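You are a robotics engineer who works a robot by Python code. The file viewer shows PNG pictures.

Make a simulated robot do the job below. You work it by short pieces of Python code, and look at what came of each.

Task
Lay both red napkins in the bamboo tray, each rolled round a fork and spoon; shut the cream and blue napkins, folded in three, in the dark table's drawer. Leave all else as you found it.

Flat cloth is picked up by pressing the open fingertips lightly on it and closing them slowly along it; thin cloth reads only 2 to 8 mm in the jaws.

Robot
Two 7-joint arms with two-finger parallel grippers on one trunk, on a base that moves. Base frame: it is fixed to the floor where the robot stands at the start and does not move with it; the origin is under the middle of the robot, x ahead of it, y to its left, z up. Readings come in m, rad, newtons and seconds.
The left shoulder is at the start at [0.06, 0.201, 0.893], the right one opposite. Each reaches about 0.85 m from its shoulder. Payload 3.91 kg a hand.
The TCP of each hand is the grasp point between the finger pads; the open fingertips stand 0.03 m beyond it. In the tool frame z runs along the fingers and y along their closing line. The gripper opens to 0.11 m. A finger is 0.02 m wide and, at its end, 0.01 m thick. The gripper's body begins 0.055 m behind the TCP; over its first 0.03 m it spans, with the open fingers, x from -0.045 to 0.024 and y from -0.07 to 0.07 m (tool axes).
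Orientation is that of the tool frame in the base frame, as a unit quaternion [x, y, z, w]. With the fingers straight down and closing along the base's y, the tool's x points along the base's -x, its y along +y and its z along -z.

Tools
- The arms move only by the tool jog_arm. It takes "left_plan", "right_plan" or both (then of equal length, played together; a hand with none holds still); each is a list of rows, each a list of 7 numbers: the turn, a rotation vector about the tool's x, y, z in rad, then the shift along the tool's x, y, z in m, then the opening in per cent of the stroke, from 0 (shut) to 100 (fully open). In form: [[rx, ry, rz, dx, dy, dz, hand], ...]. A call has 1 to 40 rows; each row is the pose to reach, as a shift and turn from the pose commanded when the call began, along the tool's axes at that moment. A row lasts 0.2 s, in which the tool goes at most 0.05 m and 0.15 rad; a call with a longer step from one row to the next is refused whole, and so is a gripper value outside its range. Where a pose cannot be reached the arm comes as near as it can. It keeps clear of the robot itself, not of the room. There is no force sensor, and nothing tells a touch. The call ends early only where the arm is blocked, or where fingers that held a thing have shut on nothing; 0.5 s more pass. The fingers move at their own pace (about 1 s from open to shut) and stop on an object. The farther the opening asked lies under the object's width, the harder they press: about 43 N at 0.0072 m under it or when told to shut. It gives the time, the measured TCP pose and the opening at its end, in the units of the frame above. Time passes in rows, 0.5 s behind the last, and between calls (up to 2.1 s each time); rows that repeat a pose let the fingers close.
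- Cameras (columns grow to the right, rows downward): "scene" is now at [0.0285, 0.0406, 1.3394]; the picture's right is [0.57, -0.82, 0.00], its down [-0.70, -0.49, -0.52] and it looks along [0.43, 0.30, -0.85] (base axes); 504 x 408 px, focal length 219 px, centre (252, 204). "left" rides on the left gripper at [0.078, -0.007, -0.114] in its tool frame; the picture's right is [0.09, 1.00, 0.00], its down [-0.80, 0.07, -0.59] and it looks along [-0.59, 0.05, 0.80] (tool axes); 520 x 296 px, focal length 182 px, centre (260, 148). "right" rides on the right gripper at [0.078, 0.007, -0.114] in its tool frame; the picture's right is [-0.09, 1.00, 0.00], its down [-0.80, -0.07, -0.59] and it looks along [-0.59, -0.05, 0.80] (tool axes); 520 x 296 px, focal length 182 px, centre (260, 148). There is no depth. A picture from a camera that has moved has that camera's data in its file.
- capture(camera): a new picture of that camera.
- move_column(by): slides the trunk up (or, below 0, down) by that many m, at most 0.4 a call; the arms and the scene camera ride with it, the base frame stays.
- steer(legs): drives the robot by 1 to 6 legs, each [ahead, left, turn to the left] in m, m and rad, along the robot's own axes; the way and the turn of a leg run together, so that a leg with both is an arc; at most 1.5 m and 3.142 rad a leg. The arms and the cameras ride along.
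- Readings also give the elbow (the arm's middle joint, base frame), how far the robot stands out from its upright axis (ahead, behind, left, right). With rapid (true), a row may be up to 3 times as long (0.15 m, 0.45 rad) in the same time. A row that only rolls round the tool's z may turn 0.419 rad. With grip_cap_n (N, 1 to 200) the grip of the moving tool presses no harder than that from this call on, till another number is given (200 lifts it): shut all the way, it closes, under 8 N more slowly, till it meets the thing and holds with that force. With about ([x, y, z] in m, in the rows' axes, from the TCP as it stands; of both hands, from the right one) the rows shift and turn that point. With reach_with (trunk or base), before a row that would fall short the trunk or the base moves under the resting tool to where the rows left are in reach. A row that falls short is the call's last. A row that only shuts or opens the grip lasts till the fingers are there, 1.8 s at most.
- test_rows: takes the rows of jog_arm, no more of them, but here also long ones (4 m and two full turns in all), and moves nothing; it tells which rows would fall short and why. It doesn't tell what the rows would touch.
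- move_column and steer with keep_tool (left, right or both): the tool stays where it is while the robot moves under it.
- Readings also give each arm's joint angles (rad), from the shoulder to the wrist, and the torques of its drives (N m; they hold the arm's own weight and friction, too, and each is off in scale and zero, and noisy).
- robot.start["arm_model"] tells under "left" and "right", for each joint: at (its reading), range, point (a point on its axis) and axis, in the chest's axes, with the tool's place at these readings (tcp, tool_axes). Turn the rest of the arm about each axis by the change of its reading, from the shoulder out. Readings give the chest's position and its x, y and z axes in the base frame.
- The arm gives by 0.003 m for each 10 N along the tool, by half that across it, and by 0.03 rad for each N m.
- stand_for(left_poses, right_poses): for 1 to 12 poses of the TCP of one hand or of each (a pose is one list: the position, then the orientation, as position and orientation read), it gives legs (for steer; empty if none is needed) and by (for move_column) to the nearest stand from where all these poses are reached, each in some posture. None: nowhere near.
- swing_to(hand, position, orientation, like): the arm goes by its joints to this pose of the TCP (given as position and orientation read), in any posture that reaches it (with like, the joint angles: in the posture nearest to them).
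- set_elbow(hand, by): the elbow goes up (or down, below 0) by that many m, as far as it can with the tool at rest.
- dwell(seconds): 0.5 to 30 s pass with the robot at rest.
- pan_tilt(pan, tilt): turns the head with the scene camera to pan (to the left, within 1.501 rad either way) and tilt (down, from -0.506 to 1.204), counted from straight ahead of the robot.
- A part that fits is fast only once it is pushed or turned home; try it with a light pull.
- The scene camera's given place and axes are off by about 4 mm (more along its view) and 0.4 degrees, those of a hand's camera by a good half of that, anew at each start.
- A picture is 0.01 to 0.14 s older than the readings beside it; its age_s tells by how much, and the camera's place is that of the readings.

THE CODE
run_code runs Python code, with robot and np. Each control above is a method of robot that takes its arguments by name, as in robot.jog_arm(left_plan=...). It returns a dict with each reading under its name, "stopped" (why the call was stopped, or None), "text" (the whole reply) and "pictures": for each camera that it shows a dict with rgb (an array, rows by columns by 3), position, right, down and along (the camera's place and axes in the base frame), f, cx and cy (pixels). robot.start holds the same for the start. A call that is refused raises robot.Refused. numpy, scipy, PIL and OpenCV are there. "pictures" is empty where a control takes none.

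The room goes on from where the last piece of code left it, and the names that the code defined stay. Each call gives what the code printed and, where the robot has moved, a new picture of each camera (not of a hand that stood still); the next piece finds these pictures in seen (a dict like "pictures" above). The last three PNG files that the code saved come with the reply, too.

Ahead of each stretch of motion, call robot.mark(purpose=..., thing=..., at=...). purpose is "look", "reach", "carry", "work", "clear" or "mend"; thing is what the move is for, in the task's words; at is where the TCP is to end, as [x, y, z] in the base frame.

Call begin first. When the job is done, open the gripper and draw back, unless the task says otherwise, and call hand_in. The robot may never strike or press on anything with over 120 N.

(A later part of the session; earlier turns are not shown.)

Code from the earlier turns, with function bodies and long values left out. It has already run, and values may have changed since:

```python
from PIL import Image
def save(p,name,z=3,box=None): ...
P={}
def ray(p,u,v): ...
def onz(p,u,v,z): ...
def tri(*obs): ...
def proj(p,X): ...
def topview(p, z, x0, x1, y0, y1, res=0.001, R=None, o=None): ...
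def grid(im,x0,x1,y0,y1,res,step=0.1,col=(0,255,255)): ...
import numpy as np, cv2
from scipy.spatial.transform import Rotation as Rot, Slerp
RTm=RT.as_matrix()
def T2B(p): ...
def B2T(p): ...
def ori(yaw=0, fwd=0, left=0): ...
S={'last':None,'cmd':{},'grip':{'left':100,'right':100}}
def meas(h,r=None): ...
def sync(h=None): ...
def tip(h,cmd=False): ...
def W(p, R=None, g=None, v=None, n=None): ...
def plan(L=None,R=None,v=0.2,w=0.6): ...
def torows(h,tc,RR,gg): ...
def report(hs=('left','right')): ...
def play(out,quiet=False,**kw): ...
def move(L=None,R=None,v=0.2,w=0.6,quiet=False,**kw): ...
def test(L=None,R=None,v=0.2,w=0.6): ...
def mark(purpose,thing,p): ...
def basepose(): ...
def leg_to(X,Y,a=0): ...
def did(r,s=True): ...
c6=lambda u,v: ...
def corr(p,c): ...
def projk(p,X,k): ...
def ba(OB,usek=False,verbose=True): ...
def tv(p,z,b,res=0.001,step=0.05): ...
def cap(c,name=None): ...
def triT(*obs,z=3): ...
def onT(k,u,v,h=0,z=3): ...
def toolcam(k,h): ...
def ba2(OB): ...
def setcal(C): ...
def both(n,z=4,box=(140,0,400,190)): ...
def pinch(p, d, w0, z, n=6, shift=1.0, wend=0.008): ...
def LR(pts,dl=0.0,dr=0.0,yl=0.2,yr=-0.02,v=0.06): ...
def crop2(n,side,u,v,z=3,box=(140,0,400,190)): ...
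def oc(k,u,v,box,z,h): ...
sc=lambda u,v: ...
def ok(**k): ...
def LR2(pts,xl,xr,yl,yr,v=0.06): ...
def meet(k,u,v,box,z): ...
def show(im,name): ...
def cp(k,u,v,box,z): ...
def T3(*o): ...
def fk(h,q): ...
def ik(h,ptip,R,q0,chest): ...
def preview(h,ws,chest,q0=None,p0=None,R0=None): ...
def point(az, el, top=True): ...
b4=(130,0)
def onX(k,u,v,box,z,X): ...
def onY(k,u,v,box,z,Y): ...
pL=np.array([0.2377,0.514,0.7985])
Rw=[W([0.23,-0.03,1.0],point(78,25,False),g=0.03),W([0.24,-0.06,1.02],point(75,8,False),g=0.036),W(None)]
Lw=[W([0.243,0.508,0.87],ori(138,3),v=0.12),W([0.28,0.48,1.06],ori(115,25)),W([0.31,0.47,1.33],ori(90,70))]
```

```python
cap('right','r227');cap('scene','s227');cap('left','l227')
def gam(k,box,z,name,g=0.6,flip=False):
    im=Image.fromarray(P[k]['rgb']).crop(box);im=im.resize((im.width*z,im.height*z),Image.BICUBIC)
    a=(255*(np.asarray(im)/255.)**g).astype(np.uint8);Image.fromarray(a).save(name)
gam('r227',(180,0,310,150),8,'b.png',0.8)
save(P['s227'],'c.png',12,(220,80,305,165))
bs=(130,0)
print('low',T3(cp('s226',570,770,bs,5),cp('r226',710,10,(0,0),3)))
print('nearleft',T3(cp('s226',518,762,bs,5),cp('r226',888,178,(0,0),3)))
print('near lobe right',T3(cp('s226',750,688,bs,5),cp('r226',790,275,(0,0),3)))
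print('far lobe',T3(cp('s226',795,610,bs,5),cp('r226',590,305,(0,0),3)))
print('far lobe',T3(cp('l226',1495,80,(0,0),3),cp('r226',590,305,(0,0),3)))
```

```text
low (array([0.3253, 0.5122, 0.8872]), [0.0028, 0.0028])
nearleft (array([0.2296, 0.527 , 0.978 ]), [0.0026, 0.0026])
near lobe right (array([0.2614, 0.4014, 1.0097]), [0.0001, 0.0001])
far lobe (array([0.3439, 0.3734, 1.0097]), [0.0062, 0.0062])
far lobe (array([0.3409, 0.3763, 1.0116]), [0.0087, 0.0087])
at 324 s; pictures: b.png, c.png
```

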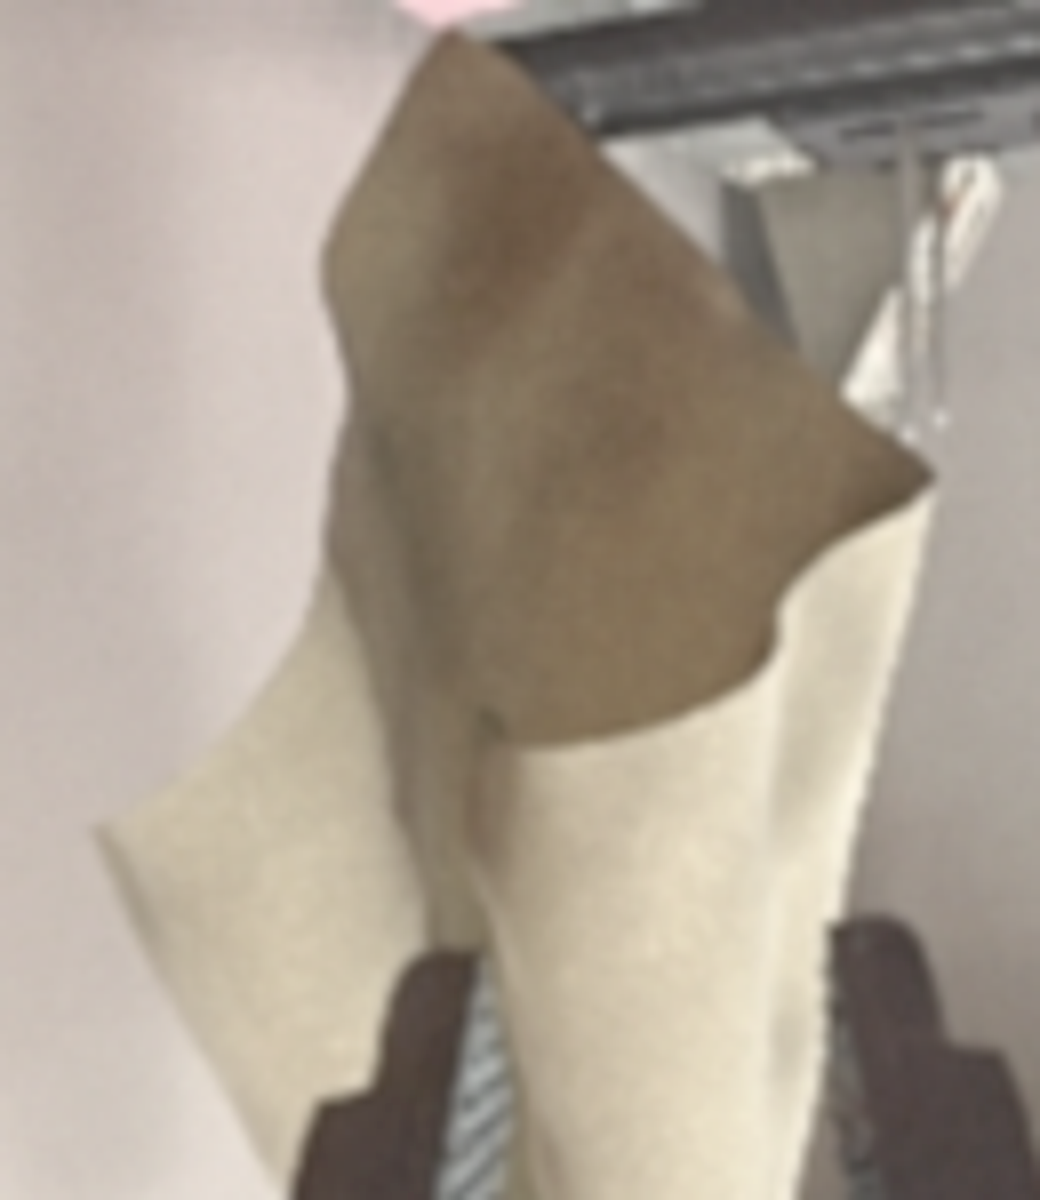

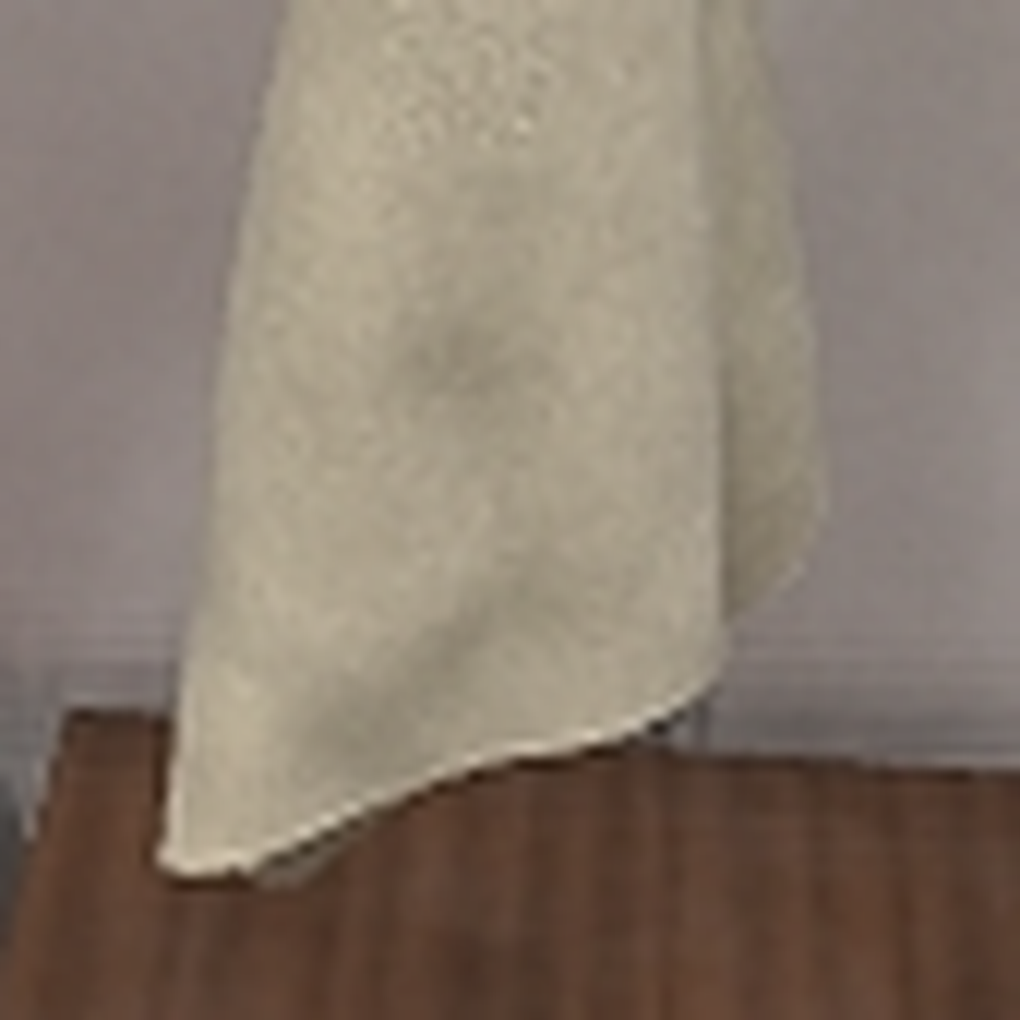

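```python
def rayT(k,u,v,box=(0,0),z=1):
    p=P[k];d=np.array(p['along'])+(box[0]+u/z-p['cx'])/p['f']*np.array(p['right'])+(box[1]+v/z-p['cy'])/p['f']*np.array(p['down'])
    d=RTm.T@d;return B2T(p['position']),d/np.linalg.norm(d)
G=tip('left');print(G,B2T(P['r227']['position']))
edge=[(935,478),(830,550),(780,605),(772,660),(720,705),(660,733),(590,745),(520,745),(485,712),(95,828),(200,760),(300,630),(330,560),(348,410),(325,265),(455,28)]
for u,v in edge:
    o,d=rayT('r227',u,v,(180,0),8)
    out=[]
    for z in (1.0,1.01,1.02):
        t=(z-o[2])/d[2];p=o+t*d;out.append((p.round(3).tolist(),round(float(np.linalg.norm(p-G)),3)))
    print((u,v),out)
# epipolar match of near lobe's lower edge with the scene picture
se=[(160,860),(250,862),(350,820),(450,775),(550,748),(640,725),(700,690),(725,650),(726,610)]
for u,v in edge[:9]:
    best=[]
    for i in range(len(se)-1):
        for f in np.linspace(0,1,11):
            a=np.array(se[i])*(1-f)+np.array(se[i+1])*f
            p,e=T3(cp('r227',u,v,(180,0),8),cp('s227',a[0],a[1],(220,80),12));best.append((e[0],p))
    b_=min(best,key=lambda x:x[0]);print((u,v),b_)
```

```text
[0.3099 0.4709 1.3301] [0.1933 0.1584 0.9609]
(935, 478) [([0.265, 0.884, 1.0], 0.531), ([0.284, 1.07, 1.01], 0.68), ([0.302, 1.255, 1.02], 0.844)]
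(830, 550) [([0.264, 0.589, 1.0], 0.354), ([0.282, 0.7, 1.01], 0.394), ([0.301, 0.81, 1.02], 0.459)]
(780, 605) [([0.257, 0.479, 1.0], 0.334), ([0.273, 0.561, 1.01], 0.335), ([0.289, 0.643, 1.02], 0.355)]
(772, 660) [([0.245, 0.409, 1.0], 0.342), ([0.258, 0.473, 1.01], 0.324), ([0.271, 0.538, 1.02], 0.32)]
(720, 705) [([0.245, 0.371, 1.0], 0.351), ([0.258, 0.426, 1.01], 0.327), ([0.271, 0.48, 1.02], 0.313)]
(660, 733) [([0.249, 0.353, 1.0], 0.356), ([0.263, 0.403, 1.01], 0.331), ([0.277, 0.452, 1.02], 0.312)]
(590, 745) [([0.257, 0.347, 1.0], 0.357), ([0.273, 0.395, 1.01], 0.331), ([0.289, 0.443, 1.02], 0.312)]
(520, 745) [([0.267, 0.348, 1.0], 0.355), ([0.286, 0.396, 1.01], 0.33), ([0.305, 0.444, 1.02], 0.311)]
(485, 712) [([0.282, 0.372, 1.0], 0.346), ([0.304, 0.427, 1.01], 0.323), ([0.327, 0.481, 1.02], 0.311)]
(95, 828) [([0.307, 0.307, 1.0], 0.369), ([0.336, 0.345, 1.01], 0.345), ([0.365, 0.383, 1.02], 0.327)]
(200, 760) [([0.314, 0.343, 1.0], 0.354), ([0.345, 0.391, 1.01], 0.332), ([0.376, 0.438, 1.02], 0.319)]
(300, 630) [([0.369, 0.48, 1.0], 0.336), ([0.414, 0.562, 1.01], 0.349), ([0.459, 0.644, 1.02], 0.385)]
(330, 560) [([0.455, 0.666, 1.0], 0.41), ([0.522, 0.796, 1.01], 0.503), ([0.588, 0.925, 1.02], 0.617)]
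(348, 410) [([-1.24, -2.806, 1.0], 3.64), ([-1.607, -3.563, 1.01], 4.477), ([-1.973, -4.32, 1.02], 5.316)]
(325, 265) [([-0.006, -0.253, 1.0], 0.856), ([-0.057, -0.359, 1.01], 0.962), ([-0.108, -0.464, 1.02], 1.07)]
(455, 28) [([0.12, -0.035, 1.0], 0.634), ([0.101, -0.085, 1.01], 0.674), ([0.083, -0.134, 1.02], 0.717)]
(935, 478) (0.0001, array([0.228 , 0.5087, 0.9797]))
(830, 550) (0.0002, array([0.2446, 0.4708, 0.9891]))
(780, 605) (0.0002, array([0.2505, 0.4481, 0.996 ]))
(772, 660) (0.0002, array([0.2492, 0.431 , 1.0035]))
(720, 705) (0.0001, array([0.2552, 0.4139, 1.0079]))
(660, 733) (0.0001, array([0.2636, 0.4049, 1.0103]))
(590, 745) (0.0001, array([0.2752, 0.4008, 1.0114]))
(520, 745) (0.0001, array([0.2878, 0.4009, 1.0109]))
(485, 712) (0.0002, array([0.2932, 0.4003, 1.005 ]))
at 324 s; pictures: none, as the robot has not moved
```

```python
c2=B2T(S['last']['chest position'])
def up(az,al): return point(az,-al,False)
for az,al in [(35,50),(45,55),(50,45)]:
    R_=up(az,al);t_=R_.apply([0,0,1]);g_=np.array([0.263,0.412,1.10])
    print(az,al);q=preview('right',[(g_-0.06*t_,R_),(g_,R_),([0.24,0.26,1.18],ori(90,15,60))],c2)
    print(ok(R=[W(g_-0.06*t_,R_),W(g_,R_)],L=[W([0.28,0.47,1.40])]))
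preview('left',[([0.28,0.47,1.40],ori(90,70))],c2);
```

```text
35 50
right [0.231 0.39  1.054] q [-0.53  0.9  -0.41  2.01  2.86  2.01 -3.  ] err 0.0268 elb [0.01 0.27 1.2 ] wrist [0.12 0.3  0.9 ]
right [0.263 0.412 1.1  ] q [-0.54  0.9  -0.39  1.9   2.86  1.97 -3.  ] err 0.0229 elb [0.01 0.27 1.2 ] wrist [0.14 0.32 0.92]
right [0.24 0.26 1.18] q [-0.58  0.46 -1.09  1.11  1.17  1.76 -1.83] err 0.0 elb [-0.09  0.19  1.27] wrist [0.19 0.06 1.29]
14 rows: right hand would fall short: row 9, 10, 11, 12, 13, 14 (row 9: joint 6, 7 at its end (1 is at the shoulder); short by 0.01 m and 0.105 rad; another posture of the arm reaches the last pose; with reach_with the robot looks for a place from which the rows are in reach)
False
45 55
right [0.239 0.388 1.051] q [-0.25  0.93 -0.17  1.86  2.51  2.01 -3.  ] err 0.0281 elb [0.04 0.21 1.16] wrist [0.16 0.28 0.88]
right [0.263 0.412 1.1  ] q [-0.38  0.93 -0.22  1.8   2.65  2.01 -3.  ] err 0.0249 elb [0.03 0.24 1.18] wrist [0.17 0.32 0.91]
right [0.24 0.26 1.18] q [-0.49  0.4  -0.89  1.11  1.06  1.7  -1.79] err 0.0 elb [-0.1   0.16  1.27] wrist [0.19 0.06 1.29]
14 rows: right hand would fall short: row 10, 11, 12, 13, 14 (row 10: joint 2, 7 at its end (1 is at the shoulder); short by 0.01 m and 0.07 rad; another posture of the arm reaches the last pose; with reach_with the robot looks for a place from which the rows are in reach)
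False
50 45
right [0.236 0.379 1.058] q [-0.24  0.86 -0.24  1.99  2.41  1.99 -3.  ] err 0.0 elb [0.03 0.19 1.18] wrist [0.13 0.25 0.89]
right [0.263 0.412 1.1  ] q [-0.31  0.81 -0.19  1.88  2.49  1.82 -2.95] err 0.0 elb [0.01 0.2  1.2 ] wrist [0.16 0.28 0.93]
right [0.24 0.26 1.18] q [-0.39  0.36 -0.71  1.11  0.98  1.65 -1.76] err 0.0 elb [-0.11  0.15  1.26] wrist [0.19 0.06 1.29]
12 rows: every row is in reach
True
left [0.28 0.47 1.4 ] q [-1.27  0.56 -1.08  0.67 -0.18  1.09  1.87] err 0.0 elb [-0.17  0.55  1.28] wrist [0.06 0.47 1.48]
at 324 s; pictures: scene
```

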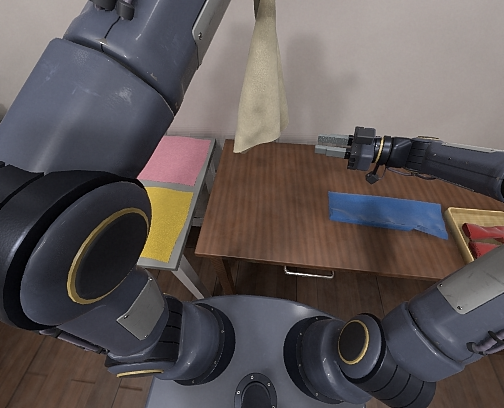

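```python
mark('reach','cream napkin',[0.263,0.411,1.10])
Rg=up(52,44);t_=Rg.apply([0,0,1]);g_=np.array([0.263,0.411,1.10])
Lw=[W([0.28,0.471,1.40])];Rw=[W(g_-0.062*t_,Rg,g=0.03)]
if ok(L=Lw,R=Rw): move(L=Lw,R=Rw,v=0.12,w=0.55)
both('228');gam('r228',(130,0,390,190),5,'b.png',0.8);save(P['s228'],'c.png',8,(200,30,340,170));save(P['l228'],'d.png',3)
```

```text
9 rows: every row is in reach
left tip [0.2803 0.4729 1.4001] err mm [0.3 1.9 0.1] deg [0. 0. 0.] w 0.002 q [-1.269, 0.555, -1.08, 0.665, -0.185, 1.1, 1.876] tq [-3.37, -5.87, -0.74, -5.37, -0.33, -1.26, 0.09] elb [-0.17  0.56  1.28]
right tip [0.2356 0.3771 1.0568] err mm [ 0.1  1.2 -0.1] deg [-0.2 -0.1 -0.1] w 0.0301 q [-0.171, 0.827, -0.183, 1.99, 2.32, 1.946, -3.009] tq [-5.27, -11.86, 2.86, -3.49, 0.09, 0.89, 0.24] elb [0.03 0.18 1.18]
t 326.8 stopped None chest [-0.278  0.415  0.952]
at 329 s; pictures: scene, right, left, b.png, c.png, d.png
```

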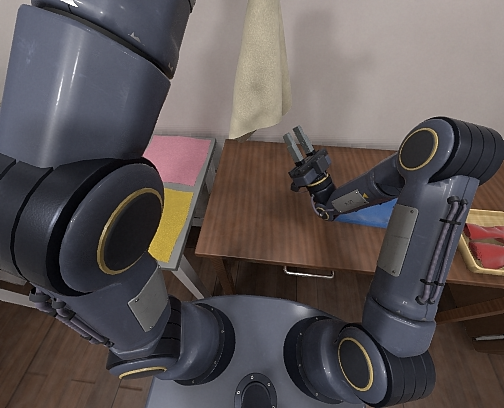

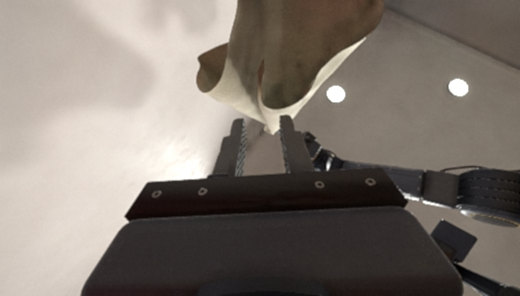

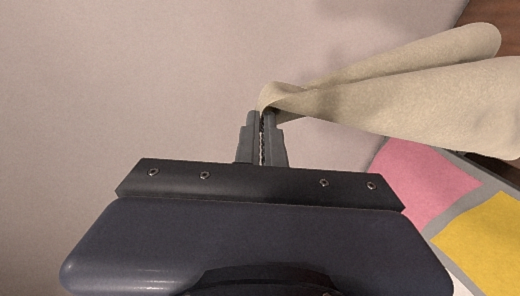

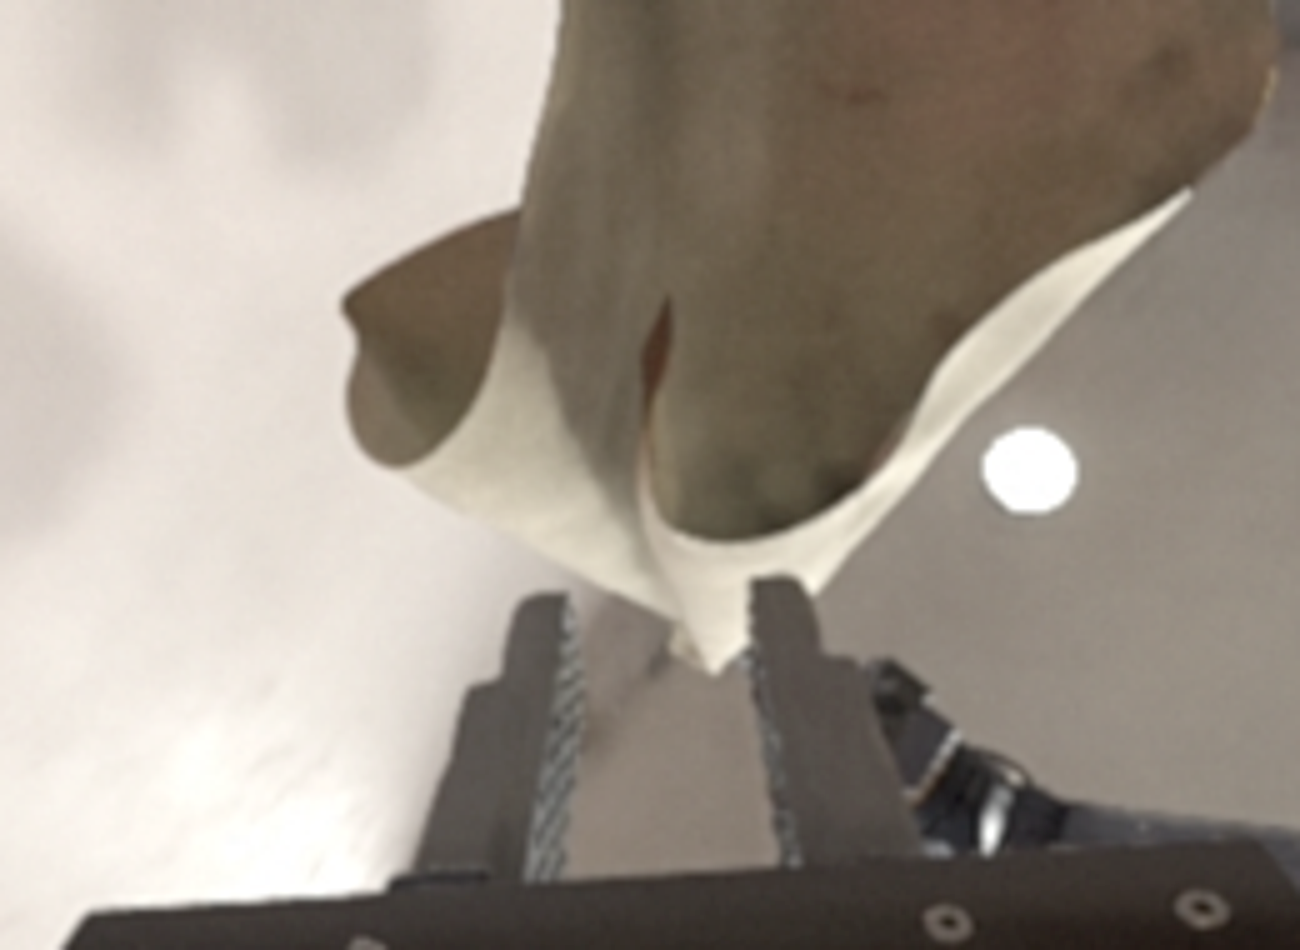

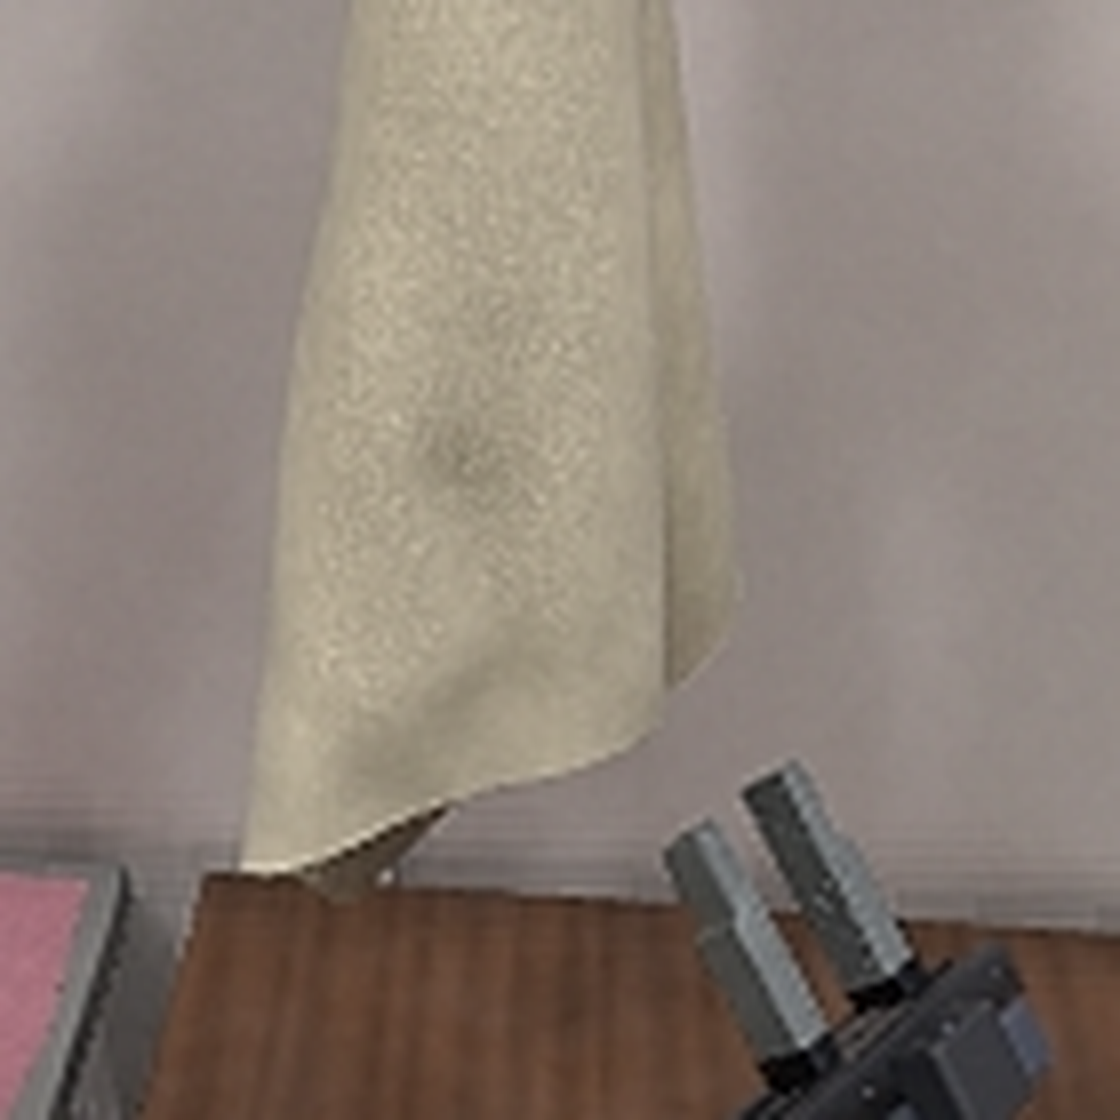

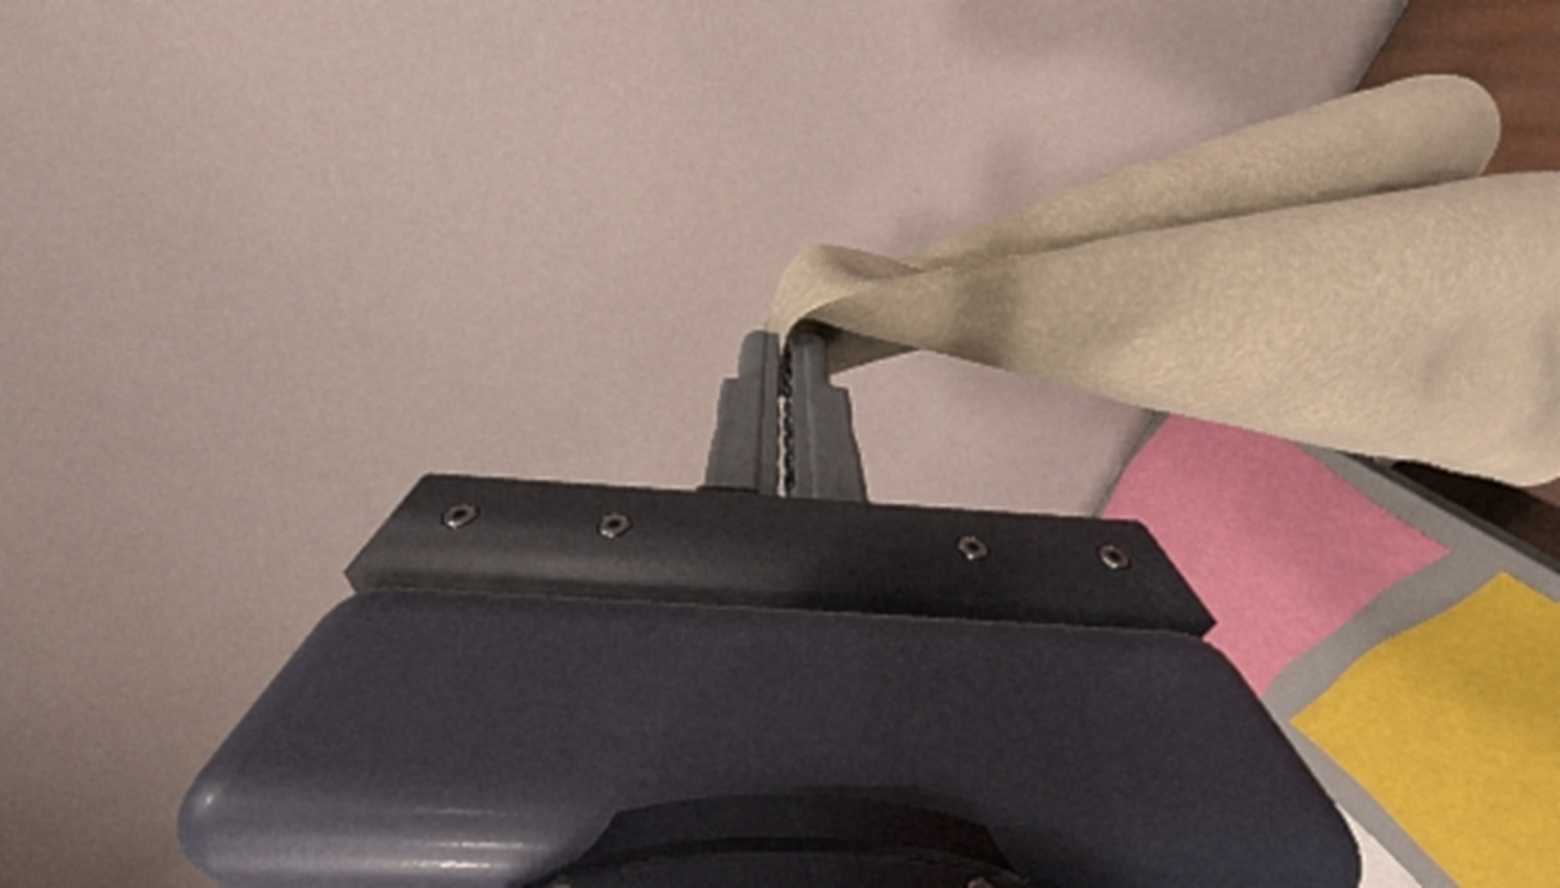

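```python
sh=tip('left')-G
def tri2(rays):
    A=np.zeros((3,3));b=np.zeros(3)
    for o,d in rays: Mx=np.eye(3)-np.outer(d,d);A+=Mx;b+=Mx@o
    p=np.linalg.solve(A,b);return p.round(4),[round(float(np.linalg.norm(np.cross(p-o,d))),4) for o,d in rays]
o,d=rayT('r227',485,712,(180,0),8);print('corner',tri2([(o+sh,d),rayT('r228',668,297,b4,5)]))
for u,v in [(668,297),(655,390),(650,460),(660,515),(690,538),(740,541),(800,525),(860,485),(900,435),(505,320),(520,210),(440,440)]:
    o,d=rayT('r228',u,v,b4,5);print((u,v),(o+d*(1.08-o[2])/d[2]).round(4))
print(tri2([rayT('r228',800,525,b4,5),rayT('s228',640,740,(200,30),8)]))
```

```text
corner (array([0.2831, 0.4485, 1.0836]), [0.0002, 0.0002])
(668, 297) [0.2817 0.4464 1.08  ]
(655, 390) [0.2715 0.4265 1.08  ]
(650, 460) [0.2632 0.4126 1.08  ]
(660, 515) [0.2544 0.4035 1.08  ]
(690, 538) [0.2462 0.4028 1.08  ]
(740, 541) [0.2371 0.4079 1.08  ]
(800, 525) [0.2287 0.4177 1.08  ]
(860, 485) [0.2231 0.4319 1.08  ]
(900, 435) [0.2221 0.4459 1.08  ]
(505, 320) [0.3091 0.4225 1.08  ]
(520, 210) [0.3225 0.4465 1.08  ]
(440, 440) [0.3043 0.3916 1.08  ]
(array([0.2288, 0.4117, 1.0765]), [0.0042, 0.0042])
at 329 s; pictures: none, as the robot has not moved
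```

```python
Rg=up(57,44);t_=Rg.apply([0,0,1]);g_=np.array([0.2775,0.4405,1.103])
mark('reach','cream napkin',g_)
Rw=[W(g_-0.052*t_,Rg,g=0.026),W(g_,Rg,v=0.07)]
if ok(R=Rw): move(R=Rw,v=0.1)
both('229');gam('r229',(130,0,390,190),5,'b.png',0.8);save(P['s229'],'c.png',8,(200,30,340,170))
```

```text
6 rows: every row is in reach
right tip [0.2772 0.4428 1.103 ] err mm [-0.3  2.4  0. ] deg [-0.1 -0.  -0.3] w 0.027 q [-0.265, 0.834, -0.101, 1.772, 2.389, 1.721, -2.889] tq [-5.34, -12.37, 3.23, -5.29, 0.24, 0.92, 0.12] elb [0.02 0.2  1.19]
t 331.1 stopped None chest [-0.278  0.415  0.952]
at 331 s; pictures: scene, right, b.png, c.png
```

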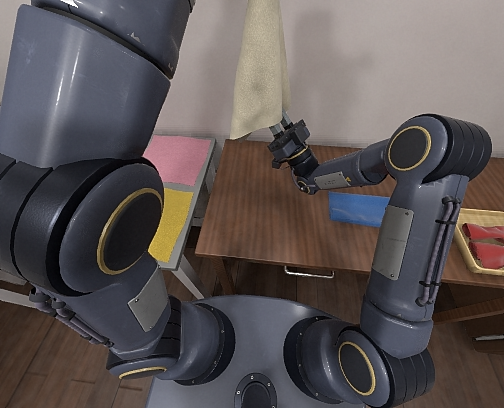

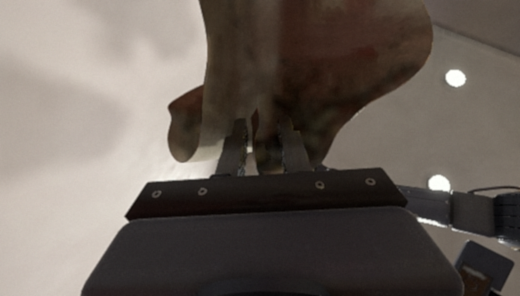

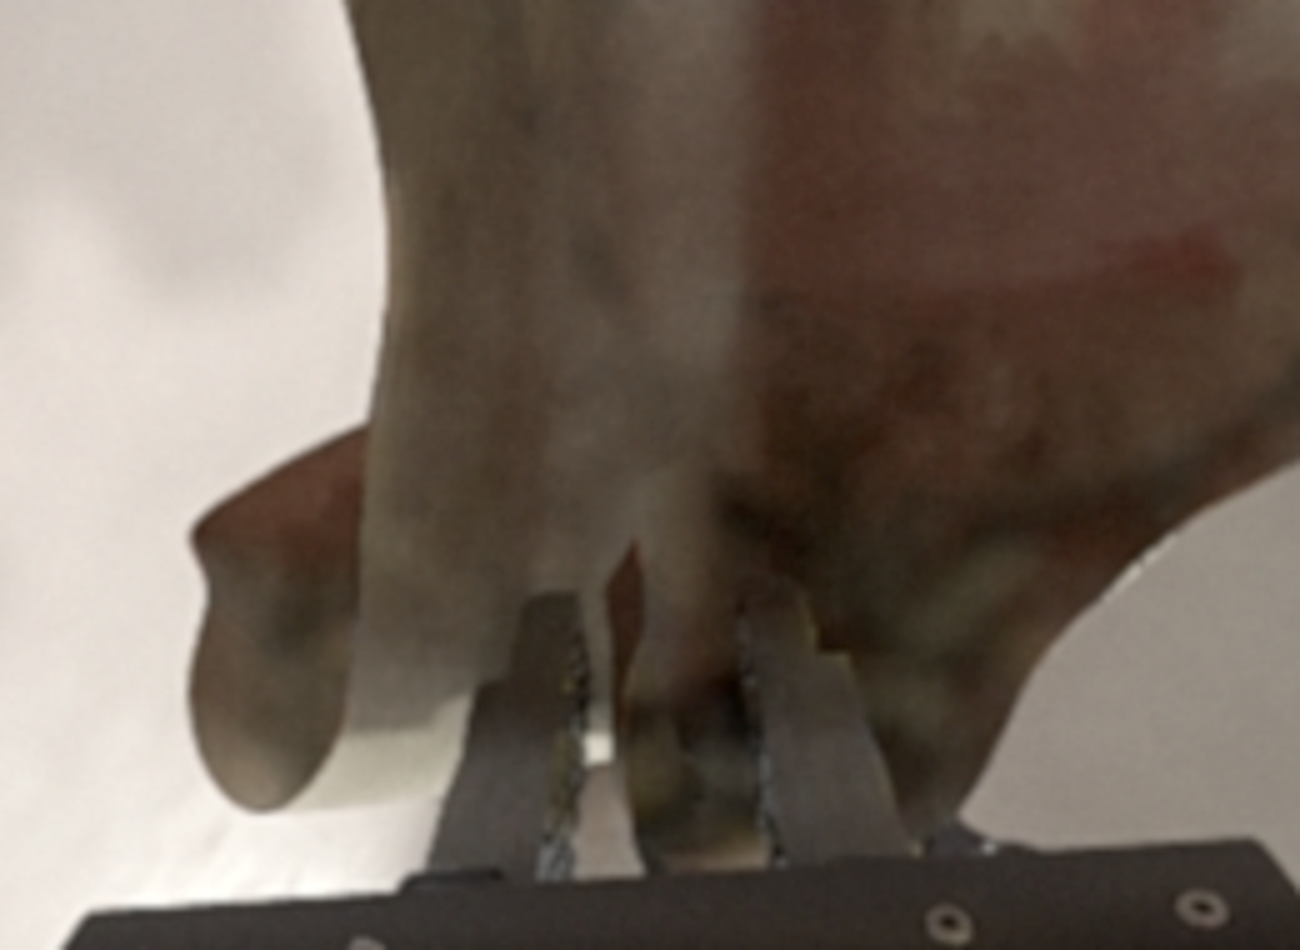

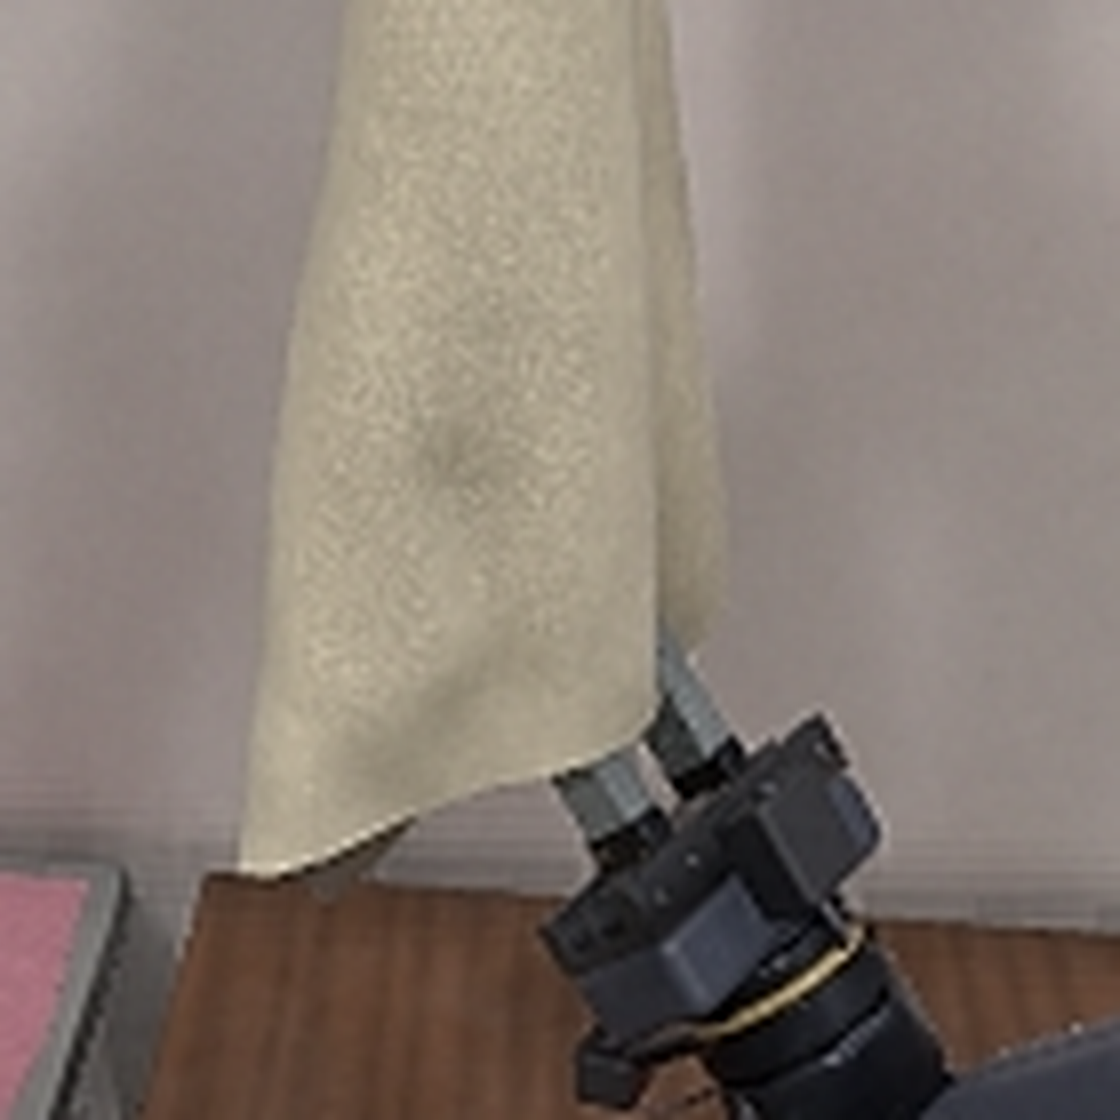

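```python
move(R=[W(None,g=0.0,n=3)])
mark('work','cream napkin',[0.24,0.285,1.18])
Lw=[W([0.262,0.535,1.325],ori(90,55)),W([0.24,0.575,1.18],ori(90,25))]
Rw=[W([0.25,0.34,1.125],point(65,-8,False)),W([0.24,0.285,1.18],point(72,30,False))]
if S['last']['right_grip_width']>0.0005 and ok(L=Lw,R=Rw): move(L=Lw,R=Rw,v=0.15,w=0.55)
both('230');save(P['l230'],'b.png',3);save(P['s230'],'c.png',5,(130,0,400,200));save(P['r230'],'d.png',3)
```

```text
right tip [0.2775 0.442  1.1032] err mm [-0.1  1.6  0.1] deg [ 0.  -0.  -0.3] w 0.0018 q [-0.264, 0.833, -0.101, 1.772, 2.389, 1.721, -2.887] tq [-5.38, -13.0, 3.17, -5.32, 0.09, 0.95, 0.21] elb [0.02 0.2  1.19]
t 332.5 stopped None chest [-0.278  0.415  0.952]
12 rows: every row is in reach
left tip [0.2401 0.5772 1.18  ] err mm [0.2 2.2 0. ] deg [-0.1  0.2  0.1] w 0.002 q [-1.058, 0.429, -0.997, 0.998, -0.03, 1.503, 1.667] tq [-4.32, -4.84, -0.07, -5.57, -0.17, -0.7, 0.1] elb [-0.15  0.61  1.28]
right tip [0.2398 0.2862 1.1798] err mm [-0.3  1.4  0. ] deg [-0.4  0.2 -0.4] w 0.0018 q [-0.37, 0.274, -0.49, 1.19, 0.796, 1.456, -1.384] tq [-3.88, -7.72, 2.72, -7.74, 1.11, -0.26, 0.11] elb [-0.13  0.13  1.27]
t 336.3 stopped None chest [-0.278  0.415  0.952]
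at 338 s; pictures: scene, right, left, b.png, c.png, d.png
```

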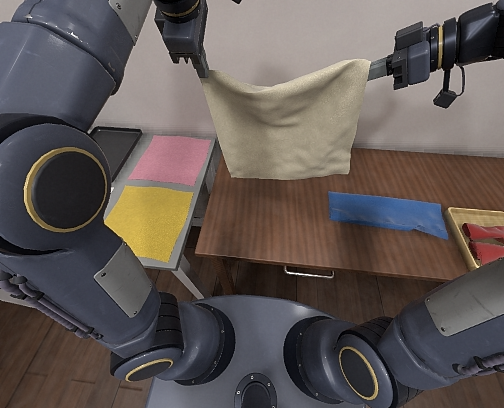

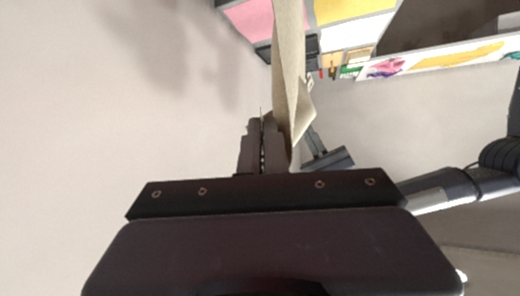

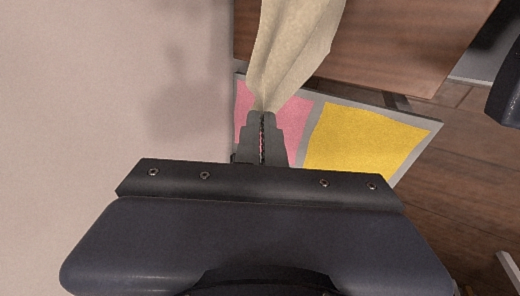

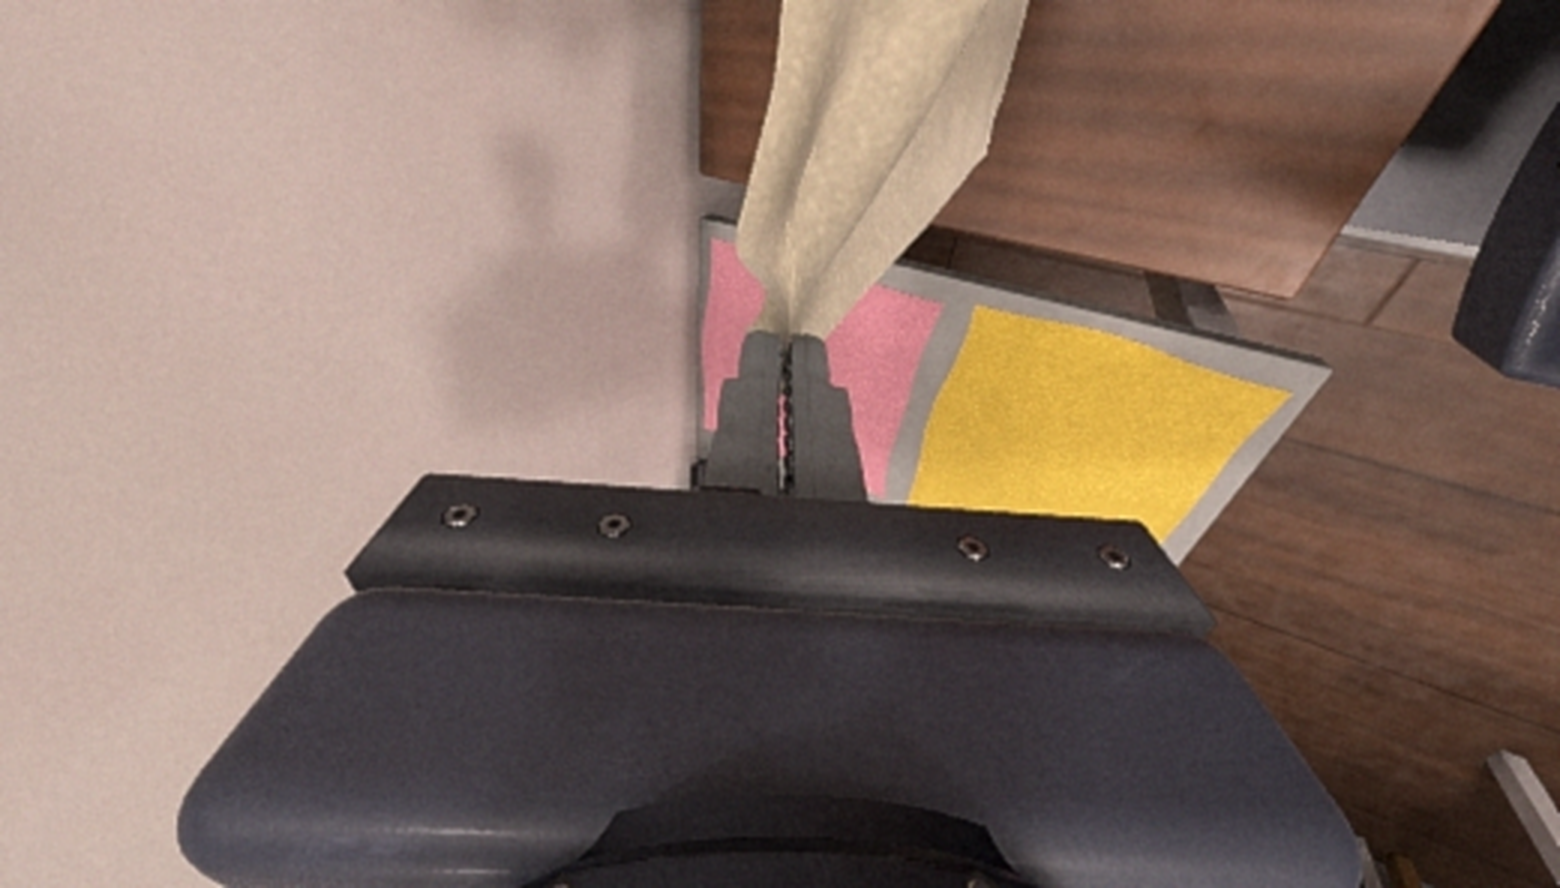

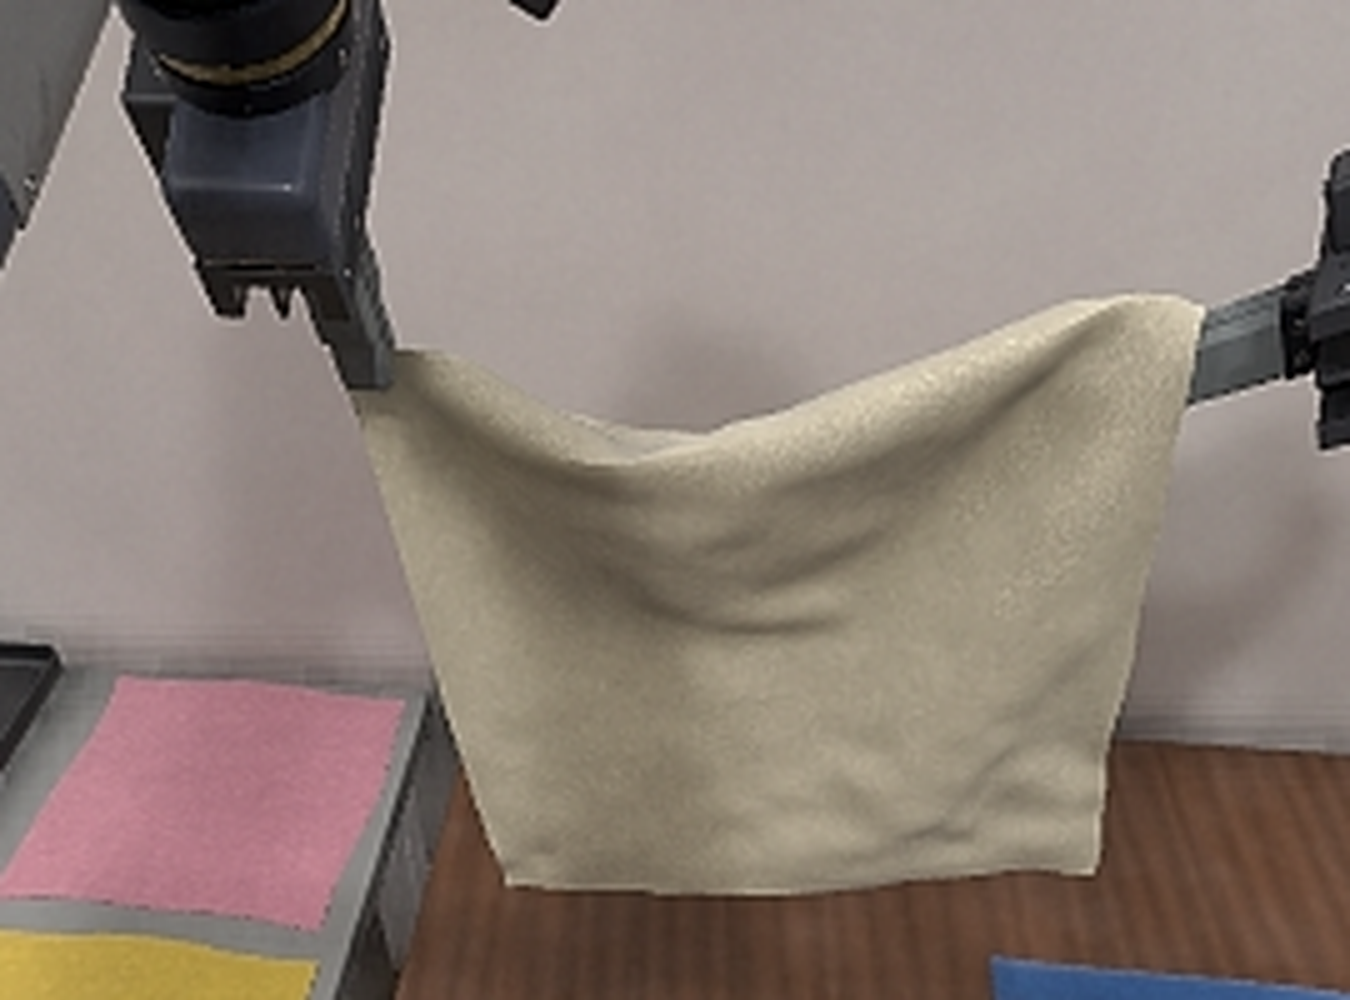

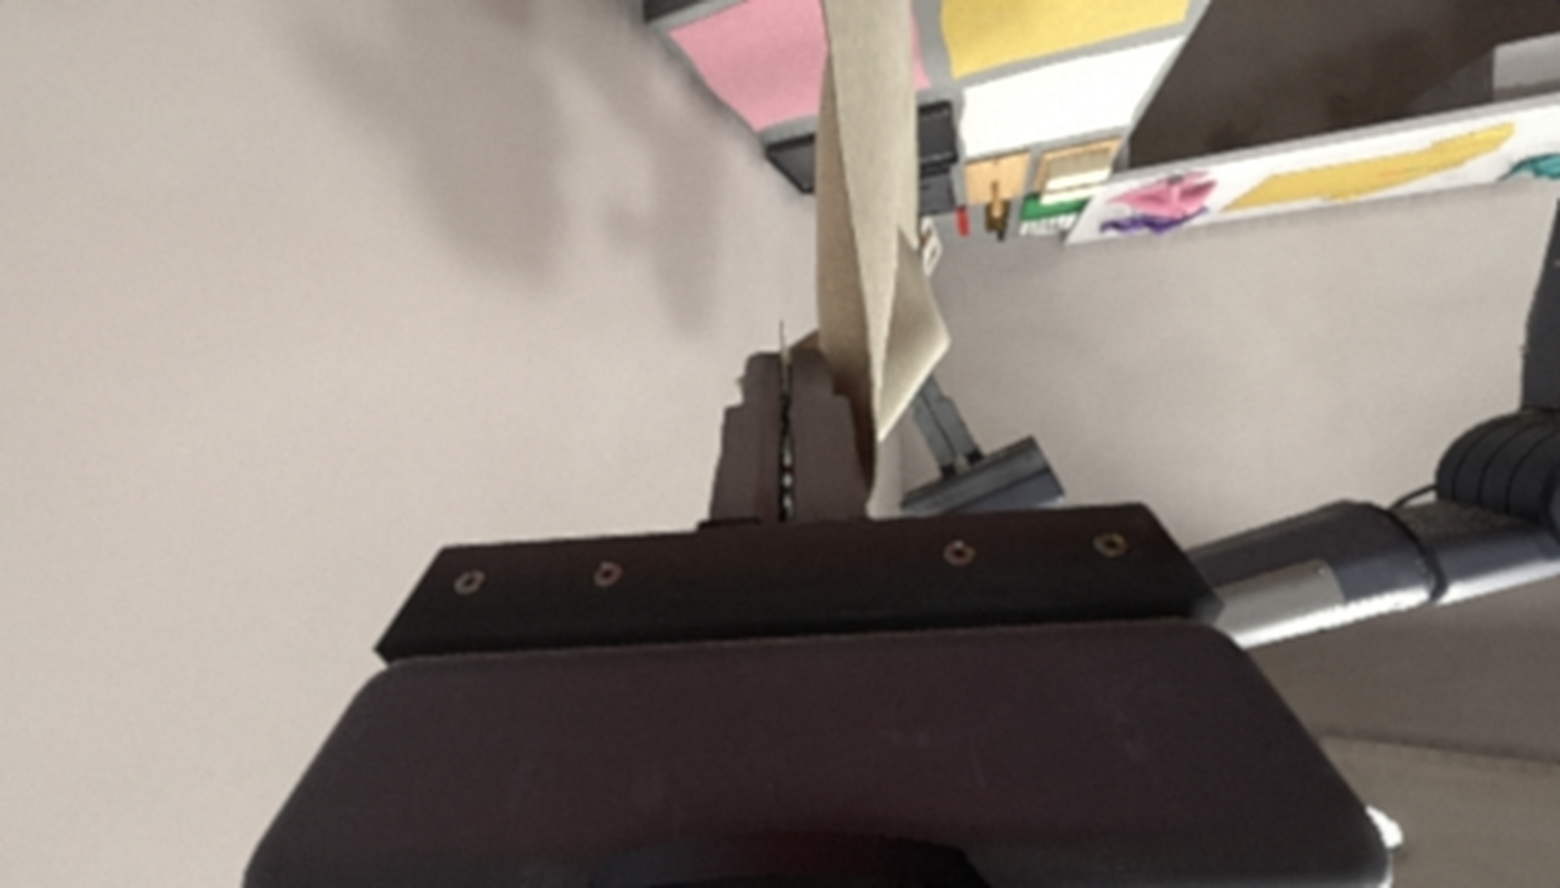

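```python
bs=(130,0)
print('bl',T3(cp('s230',507,885,bs,5),cp('l230',988,152,(0,0),3)))
for X in (0.21,0.23):
    pts=np.array([onX('s230',u,v,bs,5,X) for u,v in [(395,350),(470,378),(560,430),(640,462),(720,435),(850,392),(950,352),(1070,300),(1130,295),(1203,308)]]);print(pts.tolist(),np.linalg.norm(np.diff(pts,axis=0),axis=1).sum())
    print('bottom',[onX('s230',u,v,bs,5,X).tolist() for u,v in [(507,885),(750,893),(1097,875)]])
```

```text
bl (array([0.2306, 0.5465, 0.8683]), [0.0033, 0.0033])
[[0.21, 0.557, 1.198], [0.21, 0.528, 1.189], [0.21, 0.493, 1.17], [0.21, 0.461, 1.159], [0.21, 0.429, 1.171], [0.21, 0.38, 1.19], [0.21, 0.346, 1.206], [0.21, 0.309, 1.224], [0.21, 0.289, 1.226], [0.21, 0.262, 1.223]] 0.31674624172703664
bottom [[0.21, 0.538, 0.892], [0.21, 0.39, 0.9], [0.21, 0.198, 0.936]]
[[0.23, 0.563, 1.189], [0.23, 0.533, 1.18], [0.23, 0.496, 1.16], [0.23, 0.462, 1.148], [0.23, 0.429, 1.161], [0.23, 0.378, 1.181], [0.23, 0.342, 1.197], [0.23, 0.303, 1.216], [0.23, 0.282, 1.219], [0.23, 0.255, 1.215]] 0.33097094006980443
bottom [[0.23, 0.543, 0.869], [0.23, 0.388, 0.878], [0.23, 0.188, 0.915]]
at 338 s; pictures: none, as the robot has not moved
```

```python
def Rf(az,be):
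    a,b=np.radians([az,be]);t=np.array([np.cos(b)*np.cos(a),np.cos(b)*np.sin(a),-np.sin(b)]);x=np.array([np.sin(a),-np.cos(a),0])
    return Rot.from_matrix(np.c_[x,np.cross(t,x),t])
yL,yR=0.586,0.278
mark('carry','cream napkin',[0.42,yL,1.16])
Lw=[W([0.42,yL,1.165],ori(90,45))];Rw=[W([0.445,yR,1.138],Rf(48,32))]
q=preview('right',[([0.445,yR,1.138],Rf(48,32)),([0.25,yR,0.91],Rf(52,42)),([0.10,yR,0.84],Rf(65,50)),([0.22,yR,0.812],Rf(50,45))],c2)
if ok(L=Lw,R=Rw): move(L=Lw,R=Rw,v=0.14,w=0.6)
both('231');save(P['s231'],'c.png',5,(130,0,400,200));save(P['r231'],'d.png',3)
```

```text
right [0.445 0.278 1.138] q [-0.17  0.76 -0.36  0.61  0.73  1.19 -2.6 ] err 0.0 elb [0.01 0.17 1.2 ] wrist [0.31 0.13 1.26]
right [0.25  0.278 0.91 ] q [ 0.38  0.36  0.37  1.87  0.48  0.51 -3.  ] err 0.0 elb [-0.11  0.06  1.23] wrist [0.14 0.14 1.07]
right [0.1   0.278 0.84 ] q [ 1.02  0.31  0.96  2.28  0.15  0.44 -3.  ] err 0.0 elb [-0.17  0.02  1.22] wrist [0.04 0.14 1.02]
right [0.22  0.278 0.812] q [ 0.67  0.57  0.65  2.05  0.09  0.19 -2.79] err 0.0 elb [-0.08  0.01  1.18] wrist [0.11 0.15 0.98]
13 rows: every row is in reach
left tip [0.4198 0.5875 1.1647] err mm [-0.2  1.4 -0.3] deg [ 0.2 -0.1  0.1] w 0.002 q [-0.656, 0.695, -0.853, 0.749, 0.169, 1.075, 1.555] tq [-6.27, -11.85, -0.99, -5.88, -0.11, -1.07, 0.1] elb [-0.05  0.58  1.24]
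right tip [0.4454 0.2788 1.138 ] err mm [0.3 0.9 0.1] deg [-0.3 -0.  -0.1] w 0.0018 q [-0.18, 0.74, -0.37, 0.621, 0.731, 1.189, -2.608] tq [-6.25, -14.69, 2.0, -8.37, 0.82, -0.67, 0.14] elb [0.01 0.17 1.2 ]
t 341.5 stopped None chest [-0.277  0.415  0.952]
at 343 s; pictures: scene, right, left, c.png, d.png
```

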